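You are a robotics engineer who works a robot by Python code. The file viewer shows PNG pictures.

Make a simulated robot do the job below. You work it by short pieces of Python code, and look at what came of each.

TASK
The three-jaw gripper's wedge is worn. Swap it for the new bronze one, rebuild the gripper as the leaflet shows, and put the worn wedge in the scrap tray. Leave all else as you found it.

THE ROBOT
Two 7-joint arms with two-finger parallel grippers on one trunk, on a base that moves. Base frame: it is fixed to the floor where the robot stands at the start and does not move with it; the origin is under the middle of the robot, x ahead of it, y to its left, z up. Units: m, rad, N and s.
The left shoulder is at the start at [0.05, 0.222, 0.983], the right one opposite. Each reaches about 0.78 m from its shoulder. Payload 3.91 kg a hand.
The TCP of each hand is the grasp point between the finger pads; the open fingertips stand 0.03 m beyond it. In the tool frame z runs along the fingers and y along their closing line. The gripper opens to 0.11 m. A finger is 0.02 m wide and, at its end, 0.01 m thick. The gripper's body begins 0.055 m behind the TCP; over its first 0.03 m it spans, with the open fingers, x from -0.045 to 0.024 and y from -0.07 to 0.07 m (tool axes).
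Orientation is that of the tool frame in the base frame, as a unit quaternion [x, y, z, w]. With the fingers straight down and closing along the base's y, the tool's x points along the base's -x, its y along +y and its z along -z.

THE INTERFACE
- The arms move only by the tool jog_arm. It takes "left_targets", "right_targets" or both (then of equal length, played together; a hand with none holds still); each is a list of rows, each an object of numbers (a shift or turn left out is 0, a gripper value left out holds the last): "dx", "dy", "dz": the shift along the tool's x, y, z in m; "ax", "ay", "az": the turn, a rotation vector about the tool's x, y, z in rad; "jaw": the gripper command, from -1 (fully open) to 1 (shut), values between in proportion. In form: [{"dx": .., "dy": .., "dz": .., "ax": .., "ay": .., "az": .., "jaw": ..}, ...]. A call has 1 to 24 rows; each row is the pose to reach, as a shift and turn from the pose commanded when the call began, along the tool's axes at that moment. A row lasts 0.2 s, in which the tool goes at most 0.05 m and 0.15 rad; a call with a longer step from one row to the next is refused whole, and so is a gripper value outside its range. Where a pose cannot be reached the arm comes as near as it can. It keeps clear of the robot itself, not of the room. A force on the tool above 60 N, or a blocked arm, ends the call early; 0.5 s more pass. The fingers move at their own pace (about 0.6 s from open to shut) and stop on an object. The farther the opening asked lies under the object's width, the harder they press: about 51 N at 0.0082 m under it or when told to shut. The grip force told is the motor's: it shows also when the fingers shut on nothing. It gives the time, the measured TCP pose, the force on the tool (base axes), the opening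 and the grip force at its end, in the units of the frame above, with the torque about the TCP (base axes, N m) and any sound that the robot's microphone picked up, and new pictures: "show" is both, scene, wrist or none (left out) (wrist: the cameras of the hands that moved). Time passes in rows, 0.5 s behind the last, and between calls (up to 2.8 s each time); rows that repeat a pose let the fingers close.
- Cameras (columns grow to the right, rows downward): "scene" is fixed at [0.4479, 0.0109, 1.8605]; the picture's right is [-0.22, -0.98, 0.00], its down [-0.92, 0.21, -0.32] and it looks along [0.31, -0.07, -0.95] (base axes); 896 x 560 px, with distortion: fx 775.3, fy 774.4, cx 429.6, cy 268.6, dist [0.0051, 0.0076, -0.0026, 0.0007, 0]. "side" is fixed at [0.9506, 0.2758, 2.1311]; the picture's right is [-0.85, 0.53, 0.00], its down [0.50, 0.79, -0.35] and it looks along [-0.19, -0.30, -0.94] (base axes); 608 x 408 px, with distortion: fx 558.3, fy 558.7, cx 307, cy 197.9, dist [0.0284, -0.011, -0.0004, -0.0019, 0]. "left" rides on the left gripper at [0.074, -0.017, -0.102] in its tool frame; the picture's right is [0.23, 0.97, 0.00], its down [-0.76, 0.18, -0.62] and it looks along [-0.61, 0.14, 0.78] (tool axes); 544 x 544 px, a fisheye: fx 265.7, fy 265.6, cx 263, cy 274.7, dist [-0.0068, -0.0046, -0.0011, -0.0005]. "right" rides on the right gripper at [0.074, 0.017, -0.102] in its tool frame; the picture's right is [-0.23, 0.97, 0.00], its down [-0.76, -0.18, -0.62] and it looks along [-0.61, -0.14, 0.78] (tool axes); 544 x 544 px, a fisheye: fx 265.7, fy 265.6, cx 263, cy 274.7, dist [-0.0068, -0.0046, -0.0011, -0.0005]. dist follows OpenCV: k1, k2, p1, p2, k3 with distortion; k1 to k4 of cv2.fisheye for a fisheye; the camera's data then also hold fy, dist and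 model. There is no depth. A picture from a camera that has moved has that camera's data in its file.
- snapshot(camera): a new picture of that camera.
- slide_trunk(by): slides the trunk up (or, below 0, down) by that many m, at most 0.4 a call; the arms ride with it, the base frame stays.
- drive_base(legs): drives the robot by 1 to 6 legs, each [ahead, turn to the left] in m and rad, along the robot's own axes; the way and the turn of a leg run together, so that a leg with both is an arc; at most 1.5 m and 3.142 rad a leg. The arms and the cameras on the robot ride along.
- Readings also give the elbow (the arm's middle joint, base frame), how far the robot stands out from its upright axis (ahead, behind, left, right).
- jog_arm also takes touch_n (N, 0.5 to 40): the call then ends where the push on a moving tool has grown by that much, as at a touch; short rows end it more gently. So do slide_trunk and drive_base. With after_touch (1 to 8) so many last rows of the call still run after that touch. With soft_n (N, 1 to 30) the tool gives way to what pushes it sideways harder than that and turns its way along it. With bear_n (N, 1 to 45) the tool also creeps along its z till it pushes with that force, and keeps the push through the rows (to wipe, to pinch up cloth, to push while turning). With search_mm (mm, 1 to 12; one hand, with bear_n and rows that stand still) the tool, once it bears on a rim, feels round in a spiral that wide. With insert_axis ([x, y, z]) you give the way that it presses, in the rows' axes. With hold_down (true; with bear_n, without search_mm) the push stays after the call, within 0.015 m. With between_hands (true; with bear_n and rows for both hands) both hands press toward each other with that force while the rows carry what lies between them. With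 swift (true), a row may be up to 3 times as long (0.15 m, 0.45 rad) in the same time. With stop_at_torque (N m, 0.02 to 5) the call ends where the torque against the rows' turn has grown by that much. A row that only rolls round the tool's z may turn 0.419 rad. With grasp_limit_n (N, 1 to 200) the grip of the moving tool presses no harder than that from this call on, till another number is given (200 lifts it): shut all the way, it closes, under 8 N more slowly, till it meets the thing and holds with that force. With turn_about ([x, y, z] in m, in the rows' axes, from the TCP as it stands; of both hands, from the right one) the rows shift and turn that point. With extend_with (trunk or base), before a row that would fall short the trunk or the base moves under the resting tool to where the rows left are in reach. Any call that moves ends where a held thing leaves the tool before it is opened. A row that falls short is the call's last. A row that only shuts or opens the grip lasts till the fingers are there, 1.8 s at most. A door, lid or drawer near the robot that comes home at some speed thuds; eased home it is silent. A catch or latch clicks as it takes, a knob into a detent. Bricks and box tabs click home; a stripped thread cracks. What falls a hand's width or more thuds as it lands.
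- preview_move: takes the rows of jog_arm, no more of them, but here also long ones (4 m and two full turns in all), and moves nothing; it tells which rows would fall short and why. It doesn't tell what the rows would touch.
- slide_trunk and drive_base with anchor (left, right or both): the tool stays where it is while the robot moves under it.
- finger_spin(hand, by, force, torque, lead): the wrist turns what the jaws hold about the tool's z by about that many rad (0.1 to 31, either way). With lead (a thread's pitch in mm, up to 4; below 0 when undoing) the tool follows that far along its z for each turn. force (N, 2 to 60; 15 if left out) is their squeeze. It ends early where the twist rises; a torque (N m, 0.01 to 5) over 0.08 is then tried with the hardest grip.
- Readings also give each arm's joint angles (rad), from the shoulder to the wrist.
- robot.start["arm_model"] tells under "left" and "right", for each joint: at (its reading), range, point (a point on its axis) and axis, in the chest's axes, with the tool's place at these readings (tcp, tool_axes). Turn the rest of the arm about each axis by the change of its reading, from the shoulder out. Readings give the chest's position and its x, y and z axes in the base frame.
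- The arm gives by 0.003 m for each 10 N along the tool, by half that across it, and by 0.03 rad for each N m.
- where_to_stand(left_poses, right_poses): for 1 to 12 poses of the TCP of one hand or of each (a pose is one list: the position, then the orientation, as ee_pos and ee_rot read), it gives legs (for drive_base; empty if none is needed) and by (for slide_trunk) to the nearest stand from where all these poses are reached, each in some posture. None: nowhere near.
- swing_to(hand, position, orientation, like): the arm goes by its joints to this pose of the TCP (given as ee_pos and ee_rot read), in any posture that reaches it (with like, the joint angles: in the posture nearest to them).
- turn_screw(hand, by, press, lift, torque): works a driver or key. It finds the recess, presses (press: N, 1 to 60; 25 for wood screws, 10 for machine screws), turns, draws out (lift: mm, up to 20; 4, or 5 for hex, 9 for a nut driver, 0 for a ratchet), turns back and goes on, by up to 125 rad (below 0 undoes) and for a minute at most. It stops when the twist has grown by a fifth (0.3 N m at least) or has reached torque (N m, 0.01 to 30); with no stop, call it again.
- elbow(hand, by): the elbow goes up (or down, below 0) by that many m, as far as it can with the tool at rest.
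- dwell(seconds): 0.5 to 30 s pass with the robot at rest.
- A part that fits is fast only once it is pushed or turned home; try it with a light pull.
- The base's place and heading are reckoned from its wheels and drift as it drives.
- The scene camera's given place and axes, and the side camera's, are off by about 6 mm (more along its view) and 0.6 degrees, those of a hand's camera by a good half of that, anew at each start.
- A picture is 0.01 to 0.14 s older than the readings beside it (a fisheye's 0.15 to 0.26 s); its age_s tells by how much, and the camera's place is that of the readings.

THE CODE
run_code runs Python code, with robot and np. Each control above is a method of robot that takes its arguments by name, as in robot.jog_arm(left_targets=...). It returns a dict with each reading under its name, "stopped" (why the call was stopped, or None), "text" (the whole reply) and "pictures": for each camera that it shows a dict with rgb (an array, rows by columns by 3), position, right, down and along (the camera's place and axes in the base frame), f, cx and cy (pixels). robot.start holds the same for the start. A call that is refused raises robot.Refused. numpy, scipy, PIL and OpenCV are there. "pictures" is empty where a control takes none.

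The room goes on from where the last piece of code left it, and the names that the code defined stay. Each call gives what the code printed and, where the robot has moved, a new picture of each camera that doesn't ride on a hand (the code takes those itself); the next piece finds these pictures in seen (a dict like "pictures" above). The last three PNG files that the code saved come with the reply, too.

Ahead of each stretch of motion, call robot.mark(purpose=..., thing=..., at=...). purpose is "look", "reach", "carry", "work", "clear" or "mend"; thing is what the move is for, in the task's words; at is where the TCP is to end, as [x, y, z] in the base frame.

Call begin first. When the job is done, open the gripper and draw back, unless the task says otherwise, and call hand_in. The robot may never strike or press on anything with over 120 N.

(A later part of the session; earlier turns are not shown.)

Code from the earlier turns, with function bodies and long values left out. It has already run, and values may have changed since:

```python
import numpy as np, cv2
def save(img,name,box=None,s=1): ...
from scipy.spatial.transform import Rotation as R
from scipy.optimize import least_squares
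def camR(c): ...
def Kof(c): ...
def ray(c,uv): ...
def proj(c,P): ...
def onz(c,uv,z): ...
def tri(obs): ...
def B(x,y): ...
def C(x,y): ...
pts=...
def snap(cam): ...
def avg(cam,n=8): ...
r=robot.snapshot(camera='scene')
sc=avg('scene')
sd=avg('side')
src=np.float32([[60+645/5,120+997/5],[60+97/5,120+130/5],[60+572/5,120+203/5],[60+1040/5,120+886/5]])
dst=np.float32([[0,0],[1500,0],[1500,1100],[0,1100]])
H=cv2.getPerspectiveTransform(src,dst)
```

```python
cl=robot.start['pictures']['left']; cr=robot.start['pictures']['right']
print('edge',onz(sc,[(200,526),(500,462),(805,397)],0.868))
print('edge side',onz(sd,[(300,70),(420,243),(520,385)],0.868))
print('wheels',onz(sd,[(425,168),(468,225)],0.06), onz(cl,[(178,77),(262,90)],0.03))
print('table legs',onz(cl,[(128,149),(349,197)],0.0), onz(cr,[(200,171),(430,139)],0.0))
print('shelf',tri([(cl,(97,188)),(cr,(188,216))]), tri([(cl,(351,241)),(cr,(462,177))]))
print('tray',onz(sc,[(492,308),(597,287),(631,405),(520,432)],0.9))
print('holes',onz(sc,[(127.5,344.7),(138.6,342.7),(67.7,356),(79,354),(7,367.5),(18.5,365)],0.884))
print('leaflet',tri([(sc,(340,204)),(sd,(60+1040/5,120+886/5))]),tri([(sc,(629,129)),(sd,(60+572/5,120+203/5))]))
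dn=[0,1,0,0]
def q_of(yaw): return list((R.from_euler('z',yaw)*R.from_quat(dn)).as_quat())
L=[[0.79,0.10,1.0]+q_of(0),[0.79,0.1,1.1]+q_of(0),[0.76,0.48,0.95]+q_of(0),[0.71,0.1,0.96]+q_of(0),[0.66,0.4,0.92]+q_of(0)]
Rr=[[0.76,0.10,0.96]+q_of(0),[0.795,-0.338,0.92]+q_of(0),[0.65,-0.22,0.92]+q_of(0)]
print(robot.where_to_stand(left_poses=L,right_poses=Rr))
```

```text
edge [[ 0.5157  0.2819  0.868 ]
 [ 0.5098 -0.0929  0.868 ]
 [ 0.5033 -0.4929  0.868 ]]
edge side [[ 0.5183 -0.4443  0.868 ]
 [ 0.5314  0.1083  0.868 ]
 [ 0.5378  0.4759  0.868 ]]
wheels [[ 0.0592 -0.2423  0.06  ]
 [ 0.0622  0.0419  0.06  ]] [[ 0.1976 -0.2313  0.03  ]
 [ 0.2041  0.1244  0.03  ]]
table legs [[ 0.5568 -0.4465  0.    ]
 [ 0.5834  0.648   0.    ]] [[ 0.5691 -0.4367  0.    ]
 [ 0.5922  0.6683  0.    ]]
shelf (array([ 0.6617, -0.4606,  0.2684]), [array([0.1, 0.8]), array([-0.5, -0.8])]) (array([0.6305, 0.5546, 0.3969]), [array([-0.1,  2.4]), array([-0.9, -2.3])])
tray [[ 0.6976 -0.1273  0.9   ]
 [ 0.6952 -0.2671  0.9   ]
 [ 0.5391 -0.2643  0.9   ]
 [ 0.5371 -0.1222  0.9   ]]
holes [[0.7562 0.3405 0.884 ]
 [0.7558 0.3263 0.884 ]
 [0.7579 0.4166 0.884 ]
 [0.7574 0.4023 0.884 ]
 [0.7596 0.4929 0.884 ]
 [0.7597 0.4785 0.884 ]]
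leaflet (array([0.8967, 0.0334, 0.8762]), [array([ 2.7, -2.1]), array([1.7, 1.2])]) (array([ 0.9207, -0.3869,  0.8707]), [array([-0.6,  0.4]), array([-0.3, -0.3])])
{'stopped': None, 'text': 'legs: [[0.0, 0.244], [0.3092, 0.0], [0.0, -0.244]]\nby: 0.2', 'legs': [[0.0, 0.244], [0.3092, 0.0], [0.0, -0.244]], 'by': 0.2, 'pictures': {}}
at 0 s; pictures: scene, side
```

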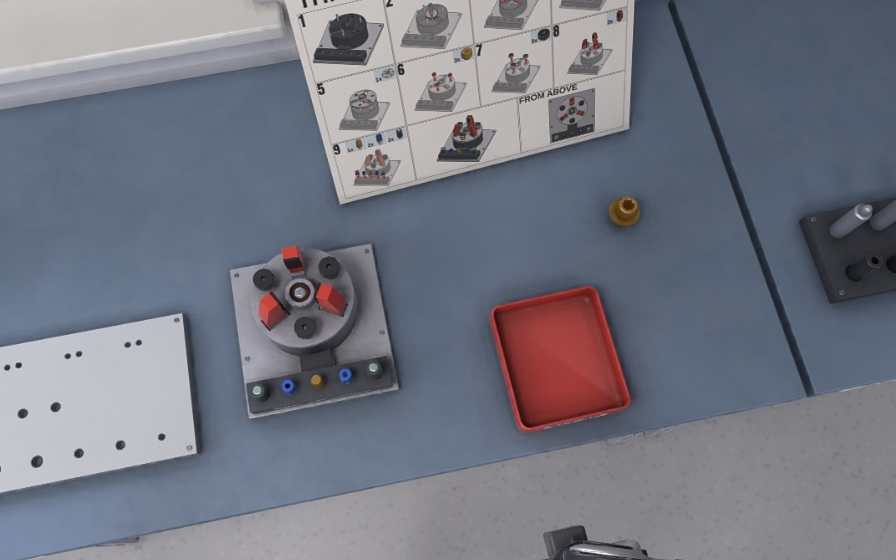

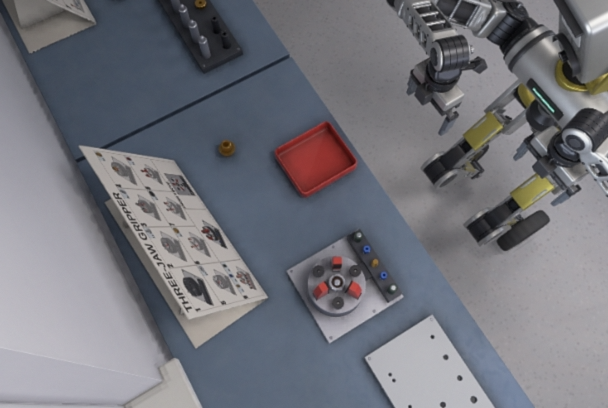

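```python
AM=robot.start['arm_model']
def fk(side,q,chest):
    m=AM[side]; Rm=np.eye(3); t=np.zeros(3); pts=[]
    for i in range(7):
        a=np.array(m['axis'][i]); a/=np.linalg.norm(a); p=np.array(m['point'][i])
        pts.append(Rm@p+t+chest)
        Ri=R.from_rotvec(a*(q[i]-m['at'][i])).as_matrix()
        t=Rm@(p-Ri@p)+t; Rm=Rm@Ri
    return Rm@np.array(m['tcp'])+t+chest, Rm@np.array(m['tool_axes']).T, np.array(pts)
def Ryaw(y): return (R.from_euler('z',y)*R.from_quat([0,1,0,0])).as_matrix()
def ik(side,P,Rm,chest,q0):
    rg=np.array(AM[side]['range']); q0=np.clip(q0,rg[:,0]+1e-3,rg[:,1]-1e-3)
    def f(q):
        p,r,_=fk(side,q,chest)
        return np.r_[(p-P)*100,R.from_matrix(r@Rm.T).as_rotvec()*20,(q-q0)*0.05]
    s=least_squares(f,q0,bounds=(rg[:,0],rg[:,1]))
    return s.x,np.linalg.norm(s.fun[:6])
for chest in [np.array([0.30,0.0,1.18]),np.array([0.30,0.07,1.18])]:
  print(chest)
  for side,ps in [('left',[([0.79,0.1,1.01],0),([0.74,0.135,1.01],-60),([0.74,0.065,1.01],60),([0.757,0.333,0.96],-90),([0.757,0.333,0.96],90),([0.757,0.41,0.96],90),([0.757,0.41,0.96],-90),([0.757,0.485,0.96],90),([0.757,0.485,0.96],-90),([0.78,0.06,0.97],-60),([0.78,0.06,0.97],30),([0.79,0.1,1.1],0)]),('right',[([0.758,0.1,0.96],0),([0.758,0.1,1.06],0),([0.795,-0.338,0.91],0),([0.62,-0.2,0.92],0)])]:
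    for P,y in ps:
        q,e=ik(side,np.array(P),Ryaw(np.radians(y)),chest,np.array(AM[side]['at']))
        print(side,P,y,np.round(q,2),round(e,3),np.round(fk(side,q,chest)[2][3],2))
```

```text
[0.3  0.   1.18]
left [0.79, 0.1, 1.01] 0 [ 1.74  0.45 -1.74  1.49 -1.41  1.48 -2.12] 0.0 [0.62 0.33 1.22]
left [0.74, 0.135, 1.01] -60 [ 1.58  0.65 -1.51  1.8  -1.57  1.63 -3.  ] 0.845 [0.6  0.39 1.18]
left [0.74, 0.065, 1.01] 60 [ 1.79  0.42 -1.78  1.68 -1.39  1.43 -0.87] 0.0 [0.62 0.33 1.24]
left [0.757, 0.333, 0.96] -90 [ 2.13  0.82 -2.57  2.11 -2.04  1.   -3.  ] 12.576 [0.54 0.43 1.28]
left [0.757, 0.333, 0.96] 90 [ 1.71  1.07 -1.85  1.67 -1.52  1.41 -0.98] 0.0 [0.51 0.47 1.2 ]
left [0.757, 0.41, 0.96] 90 [ 1.71  1.17 -1.86  1.53 -1.51  1.42 -1.22] 0.0 [0.48 0.49 1.19]
left [0.757, 0.41, 0.96] -90 [ 2.08  0.98 -2.57  2.06 -2.19  1.06 -3.  ] 15.708 [0.51 0.46 1.25]
left [0.757, 0.485, 0.96] 90 [ 1.71  1.21 -1.87  1.33 -1.48  1.42 -1.47] 0.0 [0.47 0.49 1.19]
left [0.757, 0.485, 0.96] -90 [ 2.    1.12 -2.57  1.94 -2.4   1.   -3.  ] 18.717 [0.48 0.49 1.22]
left [0.78, 0.06, 0.97] -60 [ 1.59  0.37 -1.67  1.52 -1.57  1.48 -3.  ] 1.008 [0.63 0.31 1.18]
left [0.78, 0.06, 0.97] 30 [ 1.68  0.35 -1.8   1.48 -1.45  1.4  -1.51] 0.0 [0.64 0.31 1.21]
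left [0.79, 0.1, 1.1] 0 [ 1.88  0.43 -1.66  1.42 -1.3   1.65 -2.15] 0.0 [0.62 0.33 1.26]
right [0.758, 0.1, 0.96] 0 [ 1.58 -0.13 -1.69  1.1  -1.51  1.46 -1.92] 0.0 [ 0.64 -0.16  1.18]
right [0.758, 0.1, 1.06] 0 [ 1.75 -0.14 -1.59  1.07 -1.39  1.62 -1.93] 0.0 [ 0.64 -0.16  1.23]
right [0.795, -0.338, 0.91] 0 [ 1.49  0.95 -1.71  1.44 -1.59  1.36 -2.65] 0.0 [ 0.54 -0.45  1.16]
right [0.62, -0.2, 0.92] 0 [ 1.48  1.02 -1.75  2.28 -1.78  1.41 -1.86] 0.0 [ 0.52 -0.47  1.16]
[0.3  0.07 1.18]
left [0.79, 0.1, 1.01] 0 [ 1.74  0.25 -1.75  1.36 -1.39  1.47 -2.05] 0.0 [0.64 0.35 1.22]
left [0.74, 0.135, 1.01] -60 [ 1.72  0.43 -1.69  1.68 -1.44  1.5  -2.96] 0.0 [0.63 0.4  1.22]
left [0.74, 0.065, 1.01] 60 [ 1.8   0.2  -1.8   1.52 -1.34  1.41 -0.82] 0.0 [0.64 0.33 1.24]
left [0.757, 0.333, 0.96] -90 [ 2.17  0.66 -2.57  2.11 -1.9   0.89 -3.  ] 10.066 [0.56 0.47 1.3 ]
left [0.757, 0.333, 0.96] 90 [ 1.69  0.93 -1.83  1.73 -1.52  1.4  -0.79] 0.0 [0.54 0.52 1.2 ]
left [0.757, 0.41, 0.96] 90 [ 1.71  1.08 -1.85  1.66 -1.52  1.41 -1.  ] 0.0 [0.51 0.55 1.2 ]
left [0.757, 0.41, 0.96] -90 [ 2.13  0.84 -2.57  2.11 -2.05  1.01 -3.  ] 12.85 [0.53 0.51 1.28]
left [0.757, 0.485, 0.96] 90 [ 1.72  1.18 -1.86  1.52 -1.51  1.42 -1.24] 0.0 [0.48 0.56 1.19]
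left [0.757, 0.485, 0.96] -90 [ 2.08  0.98 -2.57  2.05 -2.2   1.06 -3.  ] 15.916 [0.51 0.53 1.25]
left [0.78, 0.06, 0.97] -60 [ 1.56  0.15 -1.63  1.33 -1.57  1.51 -3.  ] 0.339 [0.65 0.32 1.18]
left [0.78, 0.06, 0.97] 30 [ 1.68  0.13 -1.81  1.31 -1.4   1.39 -1.47] 0.0 [0.65 0.31 1.21]
left [0.79, 0.1, 1.1] 0 [ 1.88  0.23 -1.67  1.29 -1.27  1.63 -2.09] 0.0 [0.63 0.34 1.27]
right [0.758, 0.1, 0.96] 0 [ 1.57  0.11 -1.68  1.36 -1.55  1.47 -1.89] 0.0 [ 0.65 -0.17  1.18]
right [0.758, 0.1, 1.06] 0 [ 1.74  0.11 -1.57  1.33 -1.41  1.63 -1.91] 0.0 [ 0.64 -0.16  1.23]
right [0.795, -0.338, 0.91] 0 [ 1.48  1.03 -1.71  1.31 -1.56  1.35 -2.86] 0.0 [ 0.52 -0.4   1.16]
right [0.62, -0.2, 0.92] 0 [ 1.52  1.27 -1.79  2.27 -1.76  1.37 -2.12] 0.0 [ 0.46 -0.43  1.17]
at 0 s; pictures: none, as the robot has not moved
```

```python
sc0,sd0=sc,sd
ST={}
def upd(r,show=True):
    global last
    last=r
    for k,v in r.items():
        if k not in('pictures','text'): ST[k]=v
    if show: print(r['text'])
    return r
upd(robot.start,False)
robot.mark(purpose='reach',thing='three-jaw gripper',at=[0.614,0.156,1.283])
upd(robot.slide_trunk(by=0.2),False); print(ST['stopped'],ST['left_ee_pos'],ST['right_ee_pos'])
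upd(robot.drive_base(legs=[[0.31,0.0]]))
cl=snap('left'); cr=snap('right')
save(cl['rgb'],'a.png',None,2); save(cr['rgb'],'b.png',None,2)
```

```text
None [0.3042, 0.1568, 1.2842] [0.3886, -0.1041, 1.2576]
time: 5.4
left_ee_pos: [0.6022, 0.1566, 1.2835]
left_ee_rot: [-0.003, 1.0, 0.0, 0.0]
left_wrist_force: [0.5, 0.4, 0.9]
left_wrist_torque: [0.01, 0.01, 0.01]
left_finger_gap: 0.1101
left_grip_force: 0.1
left_joint angles: [2.272, 0.705, -1.368, 1.806, -0.829, 2.016, -1.805]
left_elbow: [0.5284, 0.4034, 1.3366]
right_ee_pos: [0.6901, -0.1014, 1.2581]
right_ee_rot: [-0.003, 1.0, 0.0, 0.001]
right_wrist_force: [-0.2, 0.3, 0.2]
right_wrist_torque: [0.03, -0.02, 0.01]
right_finger_gap: 0.1099
right_grip_force: 0.1
right_joint angles: [2.075, 0.471, -1.339, 1.538, -1.091, 2.014, -1.909]
right_elbow: [0.5896, -0.338, 1.3171]
trunk travel left (down, up): [-0.422, 0.06]
robot x, y, heading: [0.3014, 0.003, 0.007]
stands out: [0.435, 0.293, 0.465, 0.407]
chest position: [0.2989, 0.0003, 1.1794]
chest axes: [[1.0, 0.0055, -0.0003], [-0.0055, 1.0, 0.0], [0.0003, 0.0, 1.0]]
at 5 s; pictures: scene, side, a.png, b.png
```

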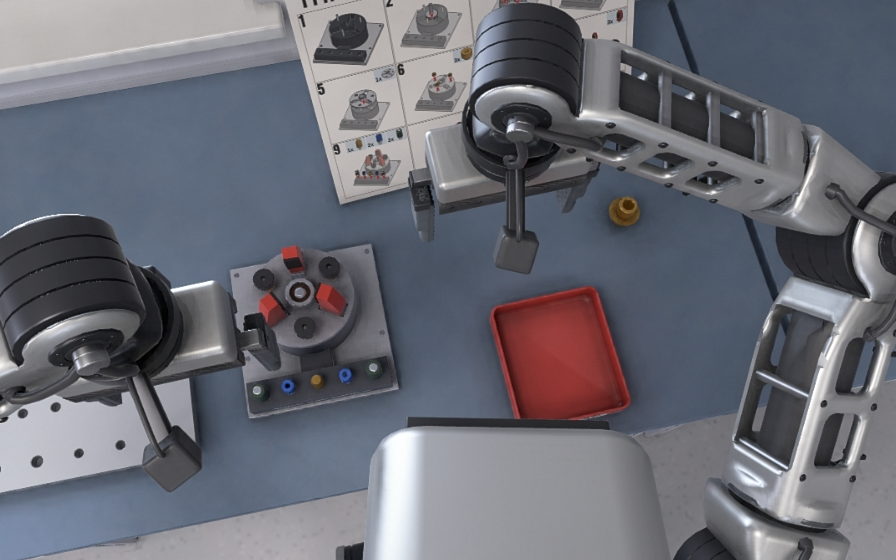

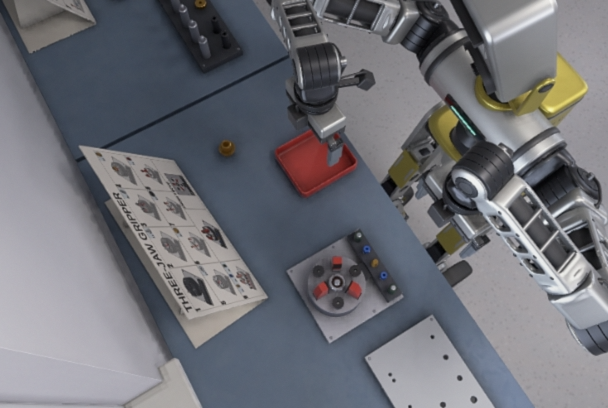

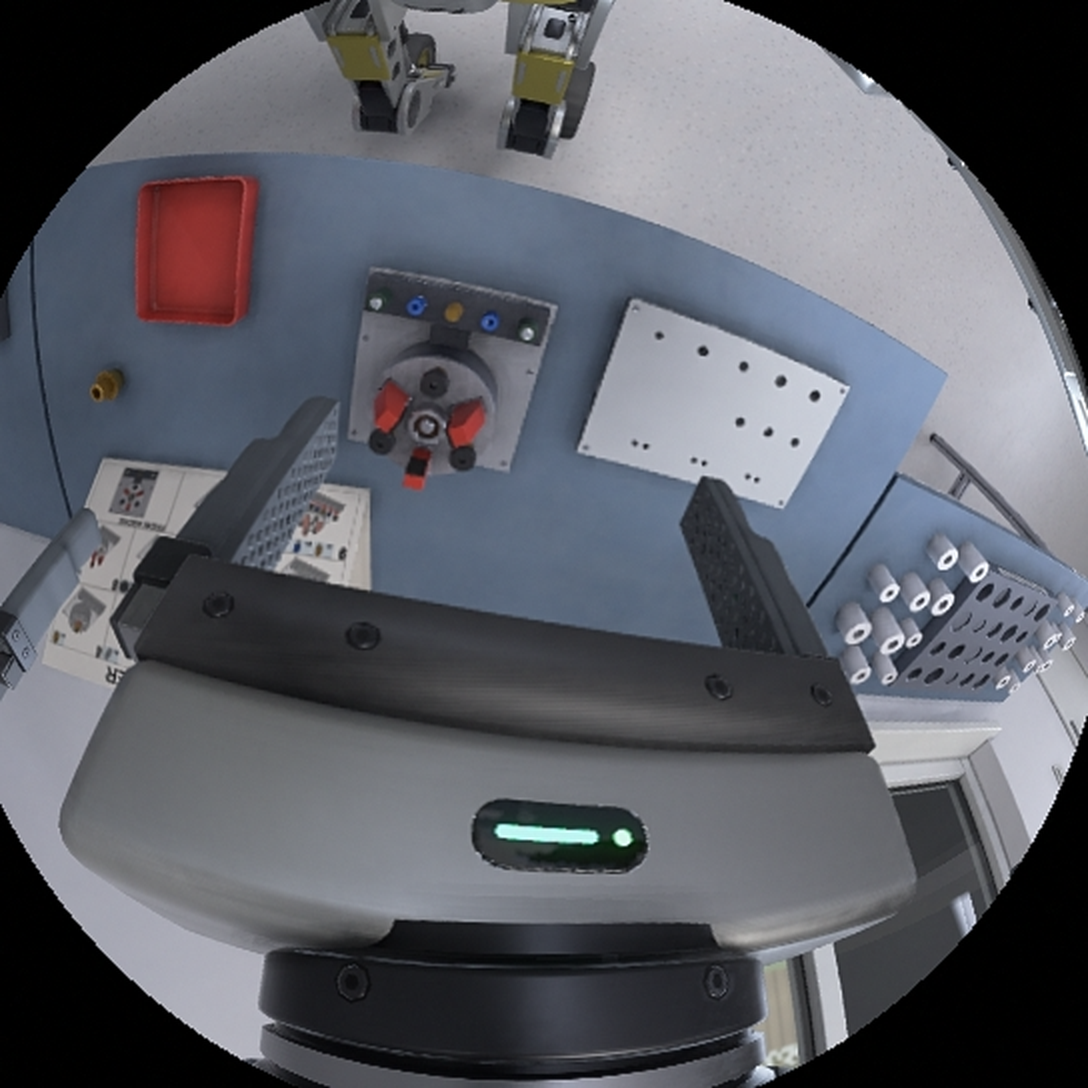

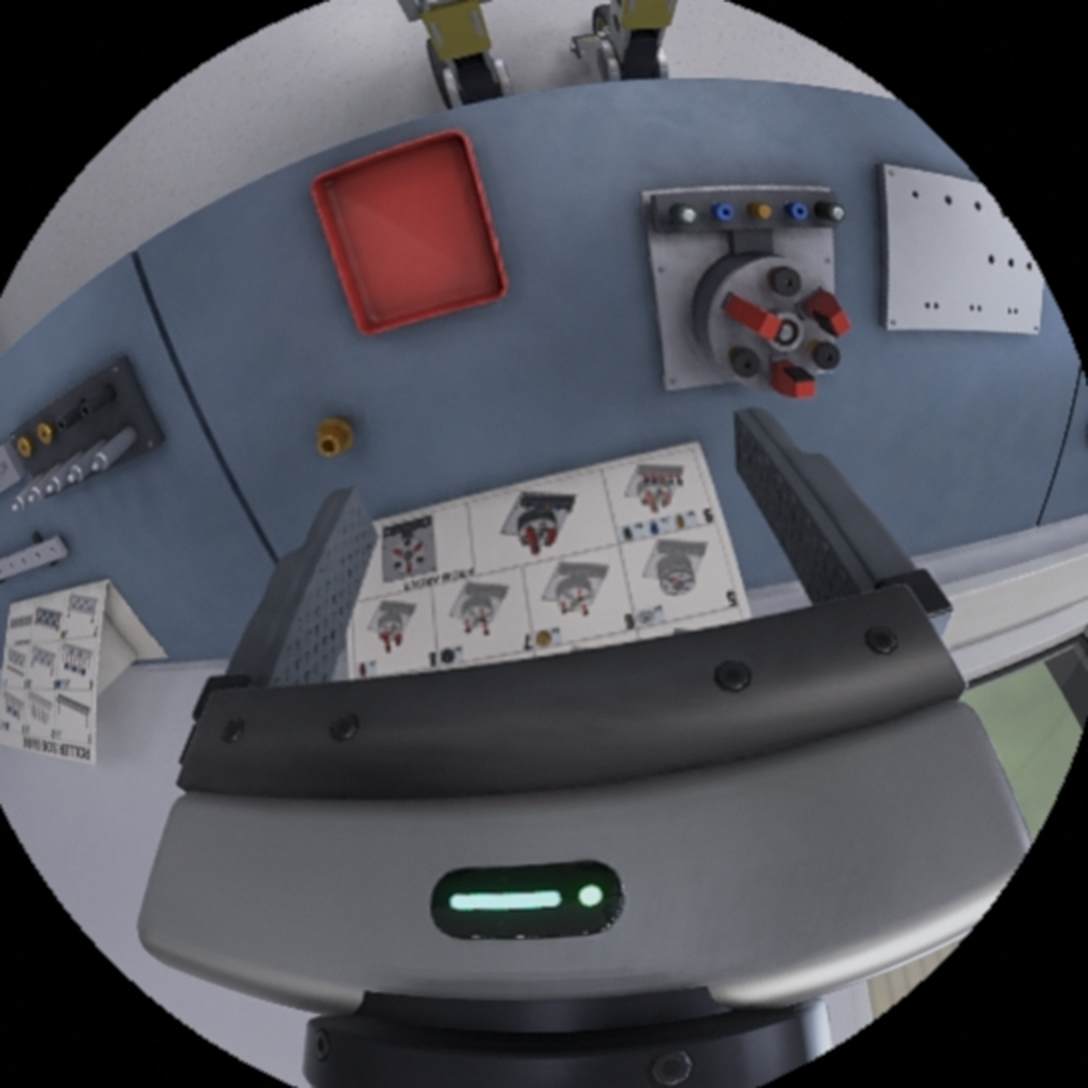

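```python
print(ST['left_ee_pos'],ST['left_ee_rot'],type(ST['left_ee_pos']))
VIEWS={}
def pose(side): return np.array(ST[side+'_ee_pos'],float),R.from_quat(ST[side+'_ee_rot']).as_matrix()
def view(side,name,n=4):
    cs=[snap(side) for i in range(n)]
    c=dict(cs[-1]); c['rgb']=np.mean([x['rgb'].astype(float) for x in cs],0)
    c['tcp'],c['Rt']=pose(side); c['side']=side; c['gap']=ST[side+'_finger_gap']
    c['spread']=np.ptp([x['position'] for x in cs],axis=0)
    VIEWS[name]=c; return c
vl=view('left','L0'); vr=view('right','R0')
for c in (vl,vr):
    print(c['spread'],c['position'],c['Rt'].T@(c['position']-c['tcp']),'\n',camR(c)@c['Rt'])
for s in ('left','right'):
    c=robot.start['pictures'][s]; Rt=R.from_quat(robot.start[s+'_ee_rot']).as_matrix()
    print(Rt.T@(c['position']-np.array(robot.start[s+'_ee_pos'])),'\n',camR(c)@Rt)
save(vl['rgb'],'a.png',(160,120,440,270),6); save(vr['rgb'],'b.png',(310,70,540,210),7)
```

```text
[0.6022, 0.1566, 1.2835] [-0.003, 1.0, 0.0, 0.0] <class 'list'>
[0. 0. 0.] [0.5284 0.14   1.3857] [ 0.0739 -0.0162 -0.1022] 
 [[ 0.2281  0.9736  0.0007]
 [-0.7604  0.1785 -0.6245]
 [-0.6081  0.1419  0.781 ]]
[0. 0. 0.] [ 0.6171 -0.0858  1.3607] [ 0.0727  0.016  -0.1027] 
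 [[-0.2285  0.9736 -0.0009]
 [-0.763  -0.1797 -0.6209]
 [-0.6047 -0.1411  0.7839]]
[ 0.0729 -0.0171 -0.1021] 
 [[ 0.225   0.9744  0.0009]
 [-0.7626  0.1766 -0.6223]
 [-0.6065  0.1393  0.7828]]
[ 0.0739  0.0183 -0.1012] 
 [[-0.2272  0.9739  0.0011]
 [-0.7614 -0.1769 -0.6236]
 [-0.6071 -0.1425  0.7817]]
at 5 s; pictures: a.png, b.png
```

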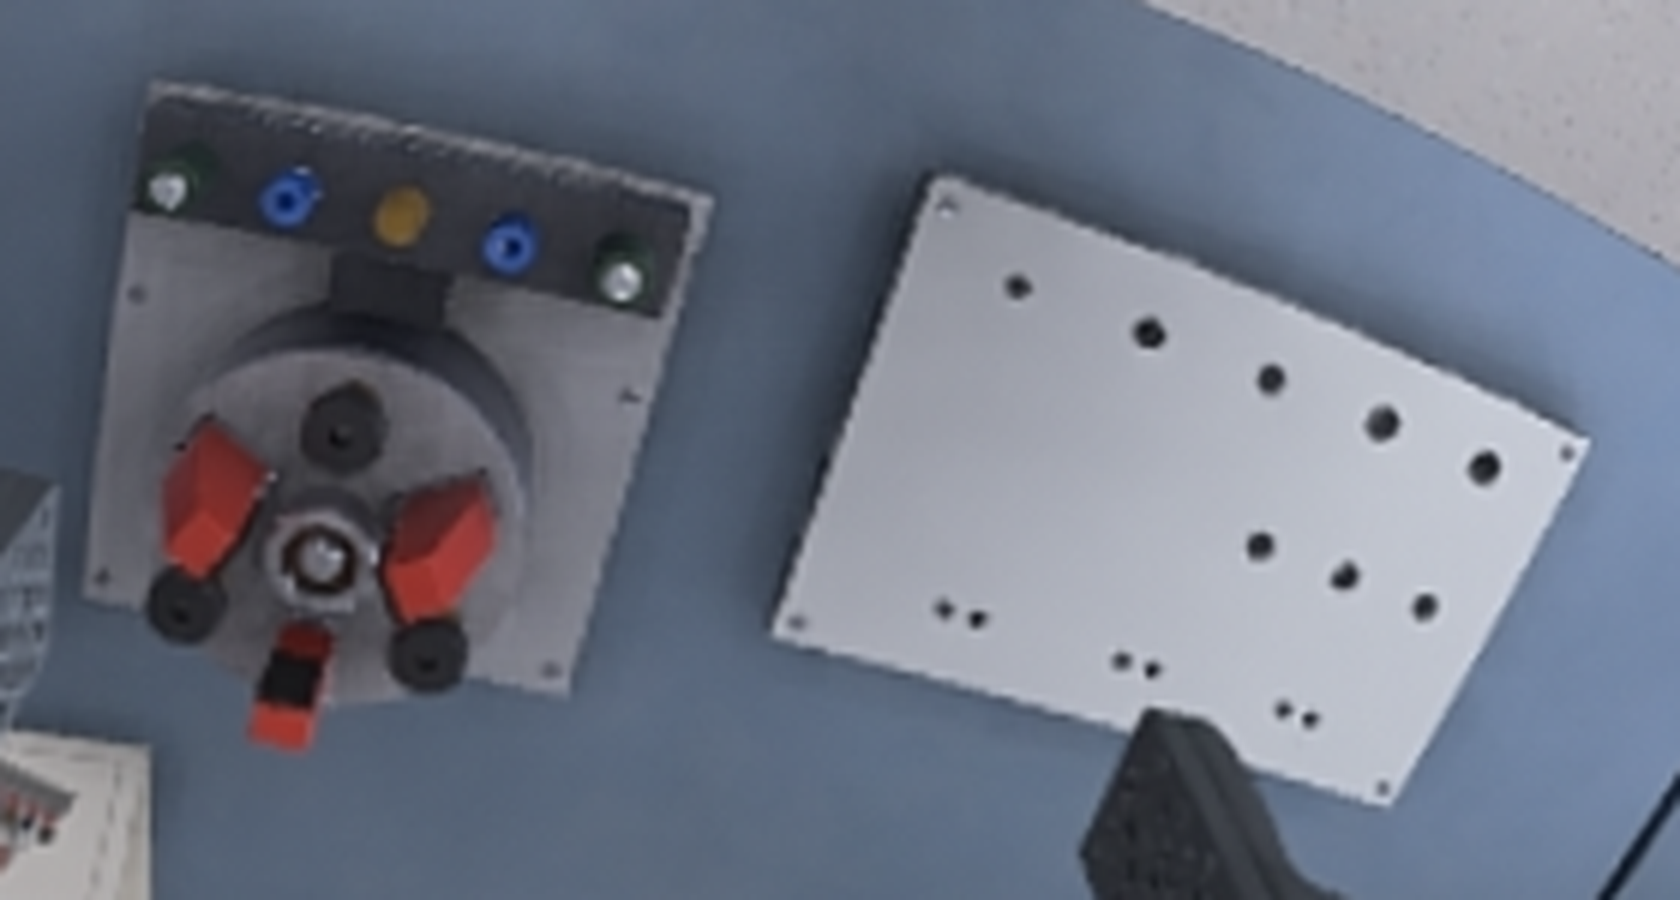

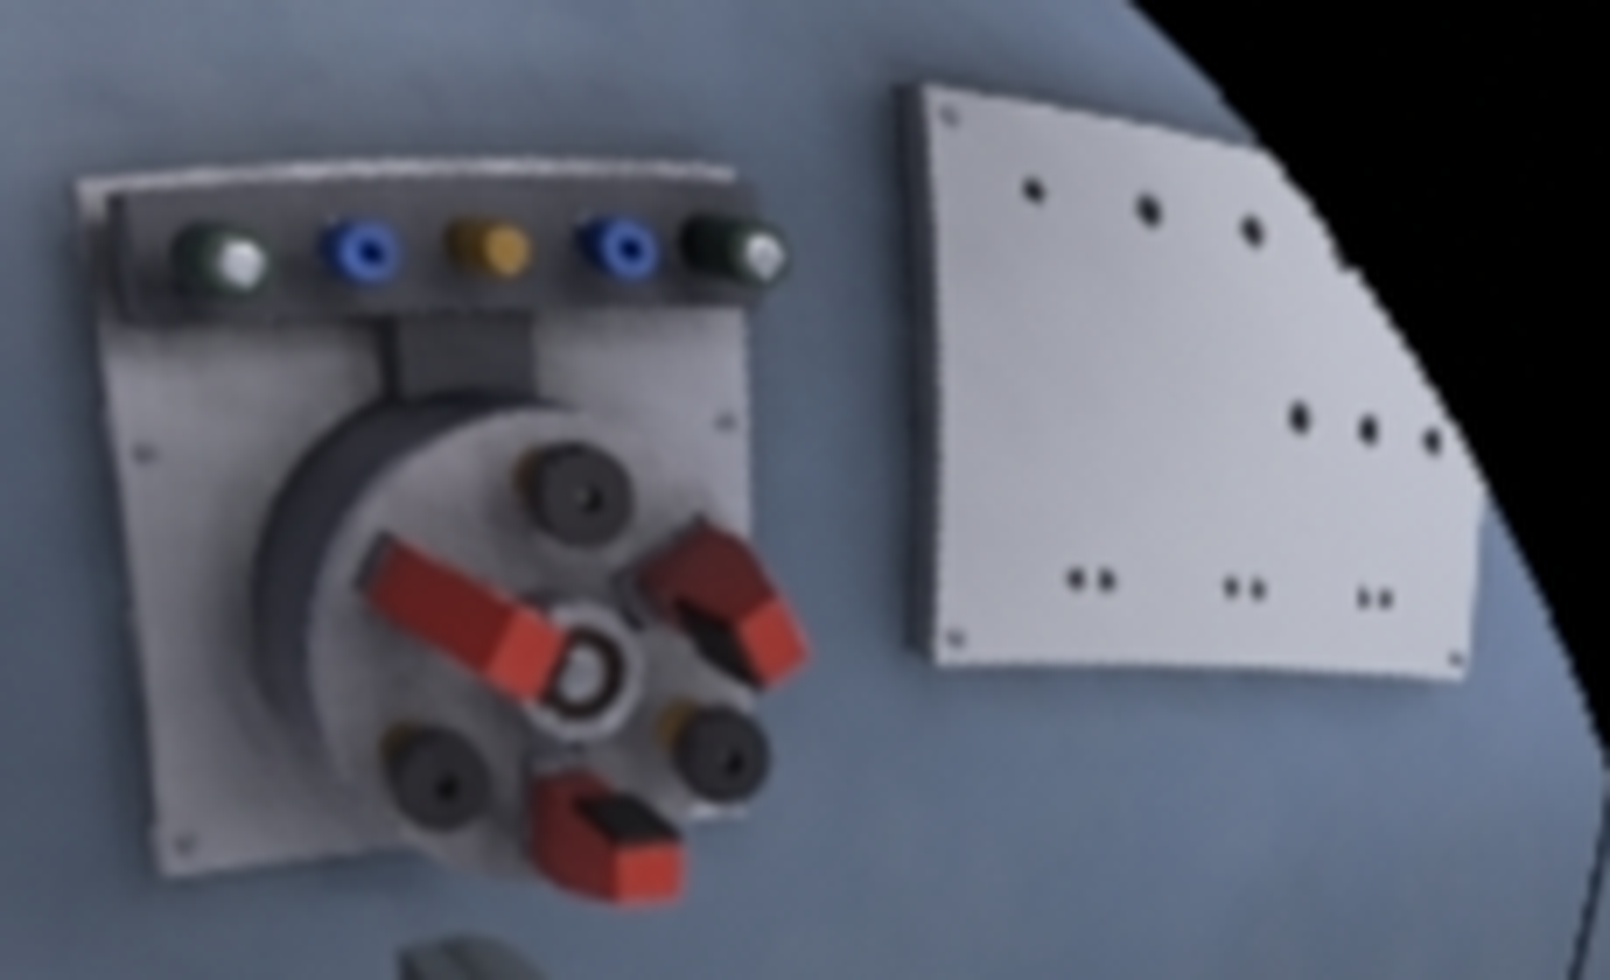

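```python
def Z(x0,y0,s): return lambda x,y:(x0+(x+.5)/s-.5,y0+(y+.5)/s-.5)
VIEWS['S0']=dict(sc0,side='scene'); VIEWS['D0']=dict(sd0,side='side')
OBS={}
def add(v,d,z=None):
    for k,p in d.items(): OBS[(v,k)]=np.array(z(*p) if z else p,float)
add('L0',dict(scrNR=(136,293),scrNL=(629,396),scrFR=(102,577),scrFL=(551,670),pNR=(947,208),pNL=(1567,453),pFR=(797,622),pFL=(1383,788),
 h1=(1017,286),h2=(1149,333),h3=(1271,379),h4=(1382,423),h5=(1485,467),m1=(1260,546),m2=(1345,577),m3=(1424,606),
 a1=(944,609),a2=(977,618),b1=(1122,661),b2=(1152,669),c1=(1284,710),c2=(1310,719),bR=(286,201),bL=(511,247),gR=(168,189),gL=(621,282),rod=(320,560),nutN=(342,432),nutR=(184,608),nutL=(428,657),fF=(281,727)),Z(160,120,6))
add('R0',dict(scrNR=(145,453),scrNL=(726,421),scrFR=(185,845),pNR=(949,117),pFR=(955,638),pFL=(1456,659),h1=(1033,190),h2=(1149,210),h3=(1252,230),m1=(1299,417),m2=(1368,429),m3=(1432,440),
 a1=(1076,578),a2=(1106,580),b1=(1231,587),b2=(1258,589),c1=(1363,597),c2=(1385,599),bR=(370,252),bL=(629,249),gR=(240,263),gL=(764,256),rod=(578,672),nutN=(586,496),nutR=(443,784),nutL=(728,758),fF=(648,873),fL=(768,645),fR=(530,657)),Z(310,70,7))
add('S0',dict(rod=(449,362),nutN=(473,535),nutL=(266,292),nutR=(595,232),scrFL=(133,275),scrFR=(785,155),scrNL=(187,692),scrNR=(860,561),gL=(234,850),gR=(815,736),bL=(388,829),bR=(675,772),fF=(400,162),fL=(290,410),fR=(570,357)),Z(210,220,5))
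add('S0',dict(pFR=(883,150),pNR=(947,789),a1=(694,263),a2=(638,273),b1=(395,319),b2=(339,330),c1=(93,376),c2=(36,387),m1=(278,585),m2=(114,617),h1=(808,734),h2=(602,775),h3=(394,816),h4=(185,857)),Z(0,290,5))
add('D0',dict(rod=(385,411),nutN=(476,353),nutL=(390,514),nutR=(293,357),scrFL=(354,688),scrFR=(157,356),scrNL=(570,555),scrNR=(366,234),gL=(665,438),gR=(494,176),bL=(620,375),bR=(534,244),pFR=(547,793),pNR=(856,597),h1=(862,684),h2=(929,786),h3=(999,890),h4=(1068,998),a1=(650,873),a2=(669,902),m1=(914,1023)),Z(260,200,5))
add('S0',dict(wedge=(627.5,205))); add('D0',dict(wedge=(831,121)),Z(60,120,5)); add('R0',dict(wedge=(329,444)),Z(0,0,2)); add('L0',dict(wedge=(98,393)),Z(0,0,2))
CAL={s:np.zeros(6) for s in('left','right','scene','side')}
def corr(c,cal=None,e=None):
    cal=CAL[c['side']] if cal is None else cal
    if e is not None: cal=cal+e
    M=camR(c); d={k:v for k,v in c.items()}
    d['position']=np.array(c['position'])+M.T@cal[:3]
    M2=(M.T@R.from_rotvec(cal[3:]).as_matrix()).T
    d['right'],d['down'],d['along']=M2; return d
PT={}; VE={}
def bundle(sig_v=(0.0003,0.001),verbose=True,extra=None):
    vs=sorted({v for v,k in OBS}); ks=sorted({k for v,k in OBS if sum(1 for a,b in OBS if b==k)>=2})
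    for k in ks:
        if k not in PT: PT[k]=tri([(corr(VIEWS[v]),OBS[(v,k)]) for v in vs if (v,k) in OBS])[0]
    cams=list(CAL); hv=[v for v in vs if VIEWS[v]['side'] in('left','right')]
    idx={v:[i for i,k in enumerate(ks) if (v,k) in OBS] for v in vs}
    uv={v:np.array([OBS[(v,ks[i])] for i in idx[v]]) for v in vs}
    x0=np.r_[np.concatenate([CAL[c] for c in cams]),np.concatenate([VE.get(v,np.zeros(6)) for v in hv]),np.concatenate([PT[k] for k in ks])]
    n1=24; n2=n1+6*len(hv)
    def f(x,rep=False):
        P=x[n2:].reshape(-1,3); out=[]
        cal={c:x[6*i:6*i+6] for i,c in enumerate(cams)}
        for v in vs:
            e=x[n1+6*hv.index(v):n1+6*hv.index(v)+6] if v in hv else None
            r=proj(corr(VIEWS[v],cal[VIEWS[v]['side']],e),P[idx[v]])-uv[v]
            if rep:
                n=np.linalg.norm(r,axis=1); print(v,'rms',n.mean().round(2),'worst',ks[idx[v][n.argmax()]],n.max().round(2),'e',None if e is None else np.round(e*1000,1))
            out.append(r.ravel()/0.3)
        for c in cams:
            s=(0.003,0.005) if c in('left','right') else (0.012,0.012)
            out.append(cal[c]/np.repeat(s,3))
        out.append((x[n1:n2].reshape(-1,6)/np.repeat(sig_v,3)).ravel())
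        if extra: out.append(extra(dict(zip(ks,P)),cal))
        return np.concatenate(out)
    s=least_squares(f,x0,loss='soft_l1',f_scale=2.0,x_scale=0.001)
    x=s.x
    for i,c in enumerate(cams): CAL[c]=x[6*i:6*i+6]
    for i,v in enumerate(hv): VE[v]=x[n1+6*i:n1+6*i+6]
    for i,k in enumerate(ks): PT[k]=x[n2+3*i:n2+3*i+3]
    if verbose:
        f(x,True)
        for c in cams: print(c,np.round(CAL[c]*1000,1))
    return s
def flat(P,cal):
    a=np.array([P[k][2] for k in 'pNR pFR pFL h1 h2 h3 h4 m1 m2 m3 a1 a2 b1 b2 c1 c2'.split()]); b=np.array([P[k][2] for k in 'scrNR scrNL scrFR scrFL'.split()])
    return np.r_[(a-a.mean())/0.0003,(b-b.mean())/0.0003]
bundle(extra=flat)
for k in PT: print(k,PT[k])
```

```text
D0 rms 0.12 worst nutR 0.37 e None
L0 rms 0.19 worst wedge 0.57 e [ 0.   0.  -0.  -0.1 -0.  -0. ]
R0 rms 0.11 worst scrFR 0.34 e [-0.  -0.   0.  -0.  -0.1 -0.1]
S0 rms 0.11 worst nutL 0.35 e None
left [ 2.5  4.  -2.8 -4.  -1.3 -1.2]
right [-2.8 -2.   2.3 -0.7 -2.7 -1.8]
scene [ 0.6 -2.2 28.1 -3.3  0.6 -0.6]
side [ 4.1  1.   1.2 -3.7  1.7 -4.3]
a1 [0.758  0.3176 0.8762]
a2 [0.7584 0.3314 0.8762]
b1 [0.7598 0.3922 0.8762]
b2 [0.76   0.406  0.8762]
bL [0.6549 0.1377 0.9135]
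bR [0.6535 0.0681 0.9134]
c1 [0.7613 0.4669 0.8762]
c2 [0.7616 0.4808 0.8762]
fF [0.7936 0.0996 0.9854]
fL [0.7411 0.1344 0.9807]
fR [0.7371 0.0689 0.9885]
gL [0.6559 0.1723 0.9227]
gR [0.6531 0.0333 0.9216]
h1 [0.6343 0.3023 0.8762]
h2 [0.6355 0.3522 0.8762]
h3 [0.6364 0.402  0.8762]
h4 [0.6376 0.4516 0.8762]
m1 [0.6987 0.4254 0.8762]
m2 [0.6995 0.4651 0.8762]
m3 [0.7001 0.5048 0.8762]
nutL [0.7804 0.1396 0.9522]
nutN [0.7108 0.1015 0.9517]
nutR [0.7789 0.0604 0.9514]
pFL [0.7829 0.5305 0.8762]
pFR [0.7771 0.2673 0.8762]
pNR [0.6143 0.2709 0.8762]
rod [0.7567 0.1006 0.9446]
scrFL [0.8234 0.1854 0.8685]
scrFR [0.8195 0.0119 0.8685]
scrNL [0.7099 0.1879 0.8685]
scrNR [0.7063 0.0146 0.8685]
wedge [ 0.7938 -0.3315  0.9042]
at 5 s; pictures: none, as the robot has not moved
```

```python
from scipy.spatial.transform import Slerp
CMD={s:pose(s) for s in('left','right')}
LOG=[]
def jaw_of(g): return float(np.clip(1-2*g/0.11,-1,1))
def Rd(y): return Ryaw(np.radians(y))
def yaw_of(Rm): return np.degrees(np.arctan2(-Rm[1,0],-Rm[0,0]))
def tilt_of(Rm): return np.degrees(Rm[:2,2])
def path(start,wps,v=0.04,w=0.135,rad=0.04,n=None,ease=True):
    P=[np.array(start[0],float)]+[np.array(p,float) for p,r in wps]
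    Rs=[start[1]]+[(Rd(r) if np.isscalar(r) else r) for p,r in wps]
    rv=[np.zeros(3)]
    for a,b in zip(Rs[:-1],Rs[1:]): rv.append(rv[-1]+R.from_matrix(b@a.T).as_rotvec())
    sl=Slerp(np.arange(len(P)),R.from_matrix(Rs))
    X=[np.r_[p,i] for i,p in enumerate(P)]
    dense=[X[0]]
    for i in range(1,len(X)-1):
        la=np.linalg.norm(P[i]-P[i-1]); lb=np.linalg.norm(P[i+1]-P[i])
        a=X[i]+(X[i-1]-X[i])*min(0.5,rad/max(la,1e-6)); b=X[i]+(X[i+1]-X[i])*min(0.5,rad/max(lb,1e-6))
        s=dense[-1]
        dense+=[s+(a-s)*t for t in np.linspace(0,1,20)[1:]]
        dense+=[(1-t)**2*a+2*t*(1-t)*X[i]+t*t*b for t in np.linspace(0,1,20)[1:]]
    s=dense[-1]; dense+=[s+(X[-1]-s)*t for t in np.linspace(0,1,20)[1:]]
    D=np.array(dense); D[:,3]=D[:,3].clip(0,len(P)-1); Q=sl(D[:,3])
    ds=np.maximum(np.linalg.norm(np.diff(D[:,:3],axis=0),axis=1)/v,(Q[1:]*Q[:-1].inv()).magnitude()/w)+1e-9
    S=np.r_[0,np.cumsum(ds)]
    if n is None: n=max(1,int(np.ceil(S[-1]+(1.0 if ease and S[-1]>1 else 0))))
    wts=np.ones(n)
    if ease and n>=3: wts[0]=0.55; wts[-1]=0.45
    ss=np.cumsum(wts)/wts.sum()*S[-1]
    out=[]
    for s in ss:
        x=[np.interp(s,S,D[:,j]) for j in range(4)]
        out.append((np.array(x[:3]),sl(min(x[3],len(P)-1)).as_matrix()))
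    return out
def rows_of(side,poses,jaws=None):
    p0,R0=CMD[side]; rows=[]
    for i,(p,Rm) in enumerate(poses):
        d=R0.T@(p-p0); a=R.from_matrix(R0.T@Rm).as_rotvec()
        row=dict(dx=float(d[0]),dy=float(d[1]),dz=float(d[2]),ax=float(a[0]),ay=float(a[1]),az=float(a[2]))
        if jaws is not None and jaws[i] is not None: row['jaw']=float(jaws[i])
        rows.append(row)
    return rows
def report(side,r):
    p,Rm=pose(side); c=CMD[side]
    print(f"t={ST['time']} stop={r['stopped']} pos={p} yaw={yaw_of(Rm):.2f} tilt={np.round(tilt_of(Rm),2)} err_mm={np.round((p-c[0])*1000,1)} F={ST[side+'_wrist_force']} T={ST[side+'_wrist_torque']} gap={ST[side+'_finger_gap']} grip={ST[side+'_grip_force']}")
    known=('time','left_','right_','trunk travel','robot x','stands out','chest ')
    for l in r['text'].split('\n'):
        if not l.startswith(known): print('   >',l)
def run(side,poses,jaws=None,**kw):
    rows=rows_of(side,poses,jaws)
    r=upd(robot.jog_arm(**{side+'_targets':rows},**kw),False)
    CMD[side]=poses[-1]
    report(side,r)
    LOG.append((side,CMD[side],pose(side),r['stopped'],ST['chest position']))
    if r['stopped'] or 'bear_n' in kw or 'soft_n' in kw: CMD[side]=pose(side)
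    return r
def go(side,wps,gap=None,at=0,v=0.04,w=0.135,rad=0.04,n=None,ease=True,**kw):
    ps=path(CMD[side],wps,v,w,rad,n,ease)
    jaws=None if gap is None else [jaw_of(gap) if i>=at else None for i in range(len(ps))]
    while len(ps)>24:
        k=(len(ps)+1)//2 if len(ps)<=48 else 24
        r=run(side,ps[:k],jaws and jaws[:k],**kw)
        if r['stopped']: return r
        ps=ps[k:]; jaws=jaws and jaws[k:]
    return run(side,ps,jaws,**kw)
Y0=-1.3
robot.mark(purpose='reach',thing='far red finger of the gripper',at=[0.795,0.0996,1.06])
go('left',[([0.77,0.105,1.14],Y0),([0.795,0.0996,1.06],Y0)],gap=0.044)
print(ST['chest position'],ST['left_joint angles'])
c=view('left','L1'); save(c['rgb'],'a.png',None,2); save(c['rgb'],'b.png',(160,60,380,290),6)
```

```text
t=7.7 stop=None pos=[0.7968 0.1004 1.0627] yaw=-1.03 tilt=[0.   0.11] err_mm=[1.8 0.8 2.7] F=[0.4, 0.9, -0.2] T=[0.03, 0.02, -0.02] gap=0.0441 grip=0.1
   > left joints allow a turn about the tool's z of: [0.698, -5.411]
[0.299, 0.0003, 1.1797] [1.894, 0.407, -1.819, 1.417, -1.26, 1.506, -2.203]
at 8 s; pictures: scene, side, a.png, b.png
```

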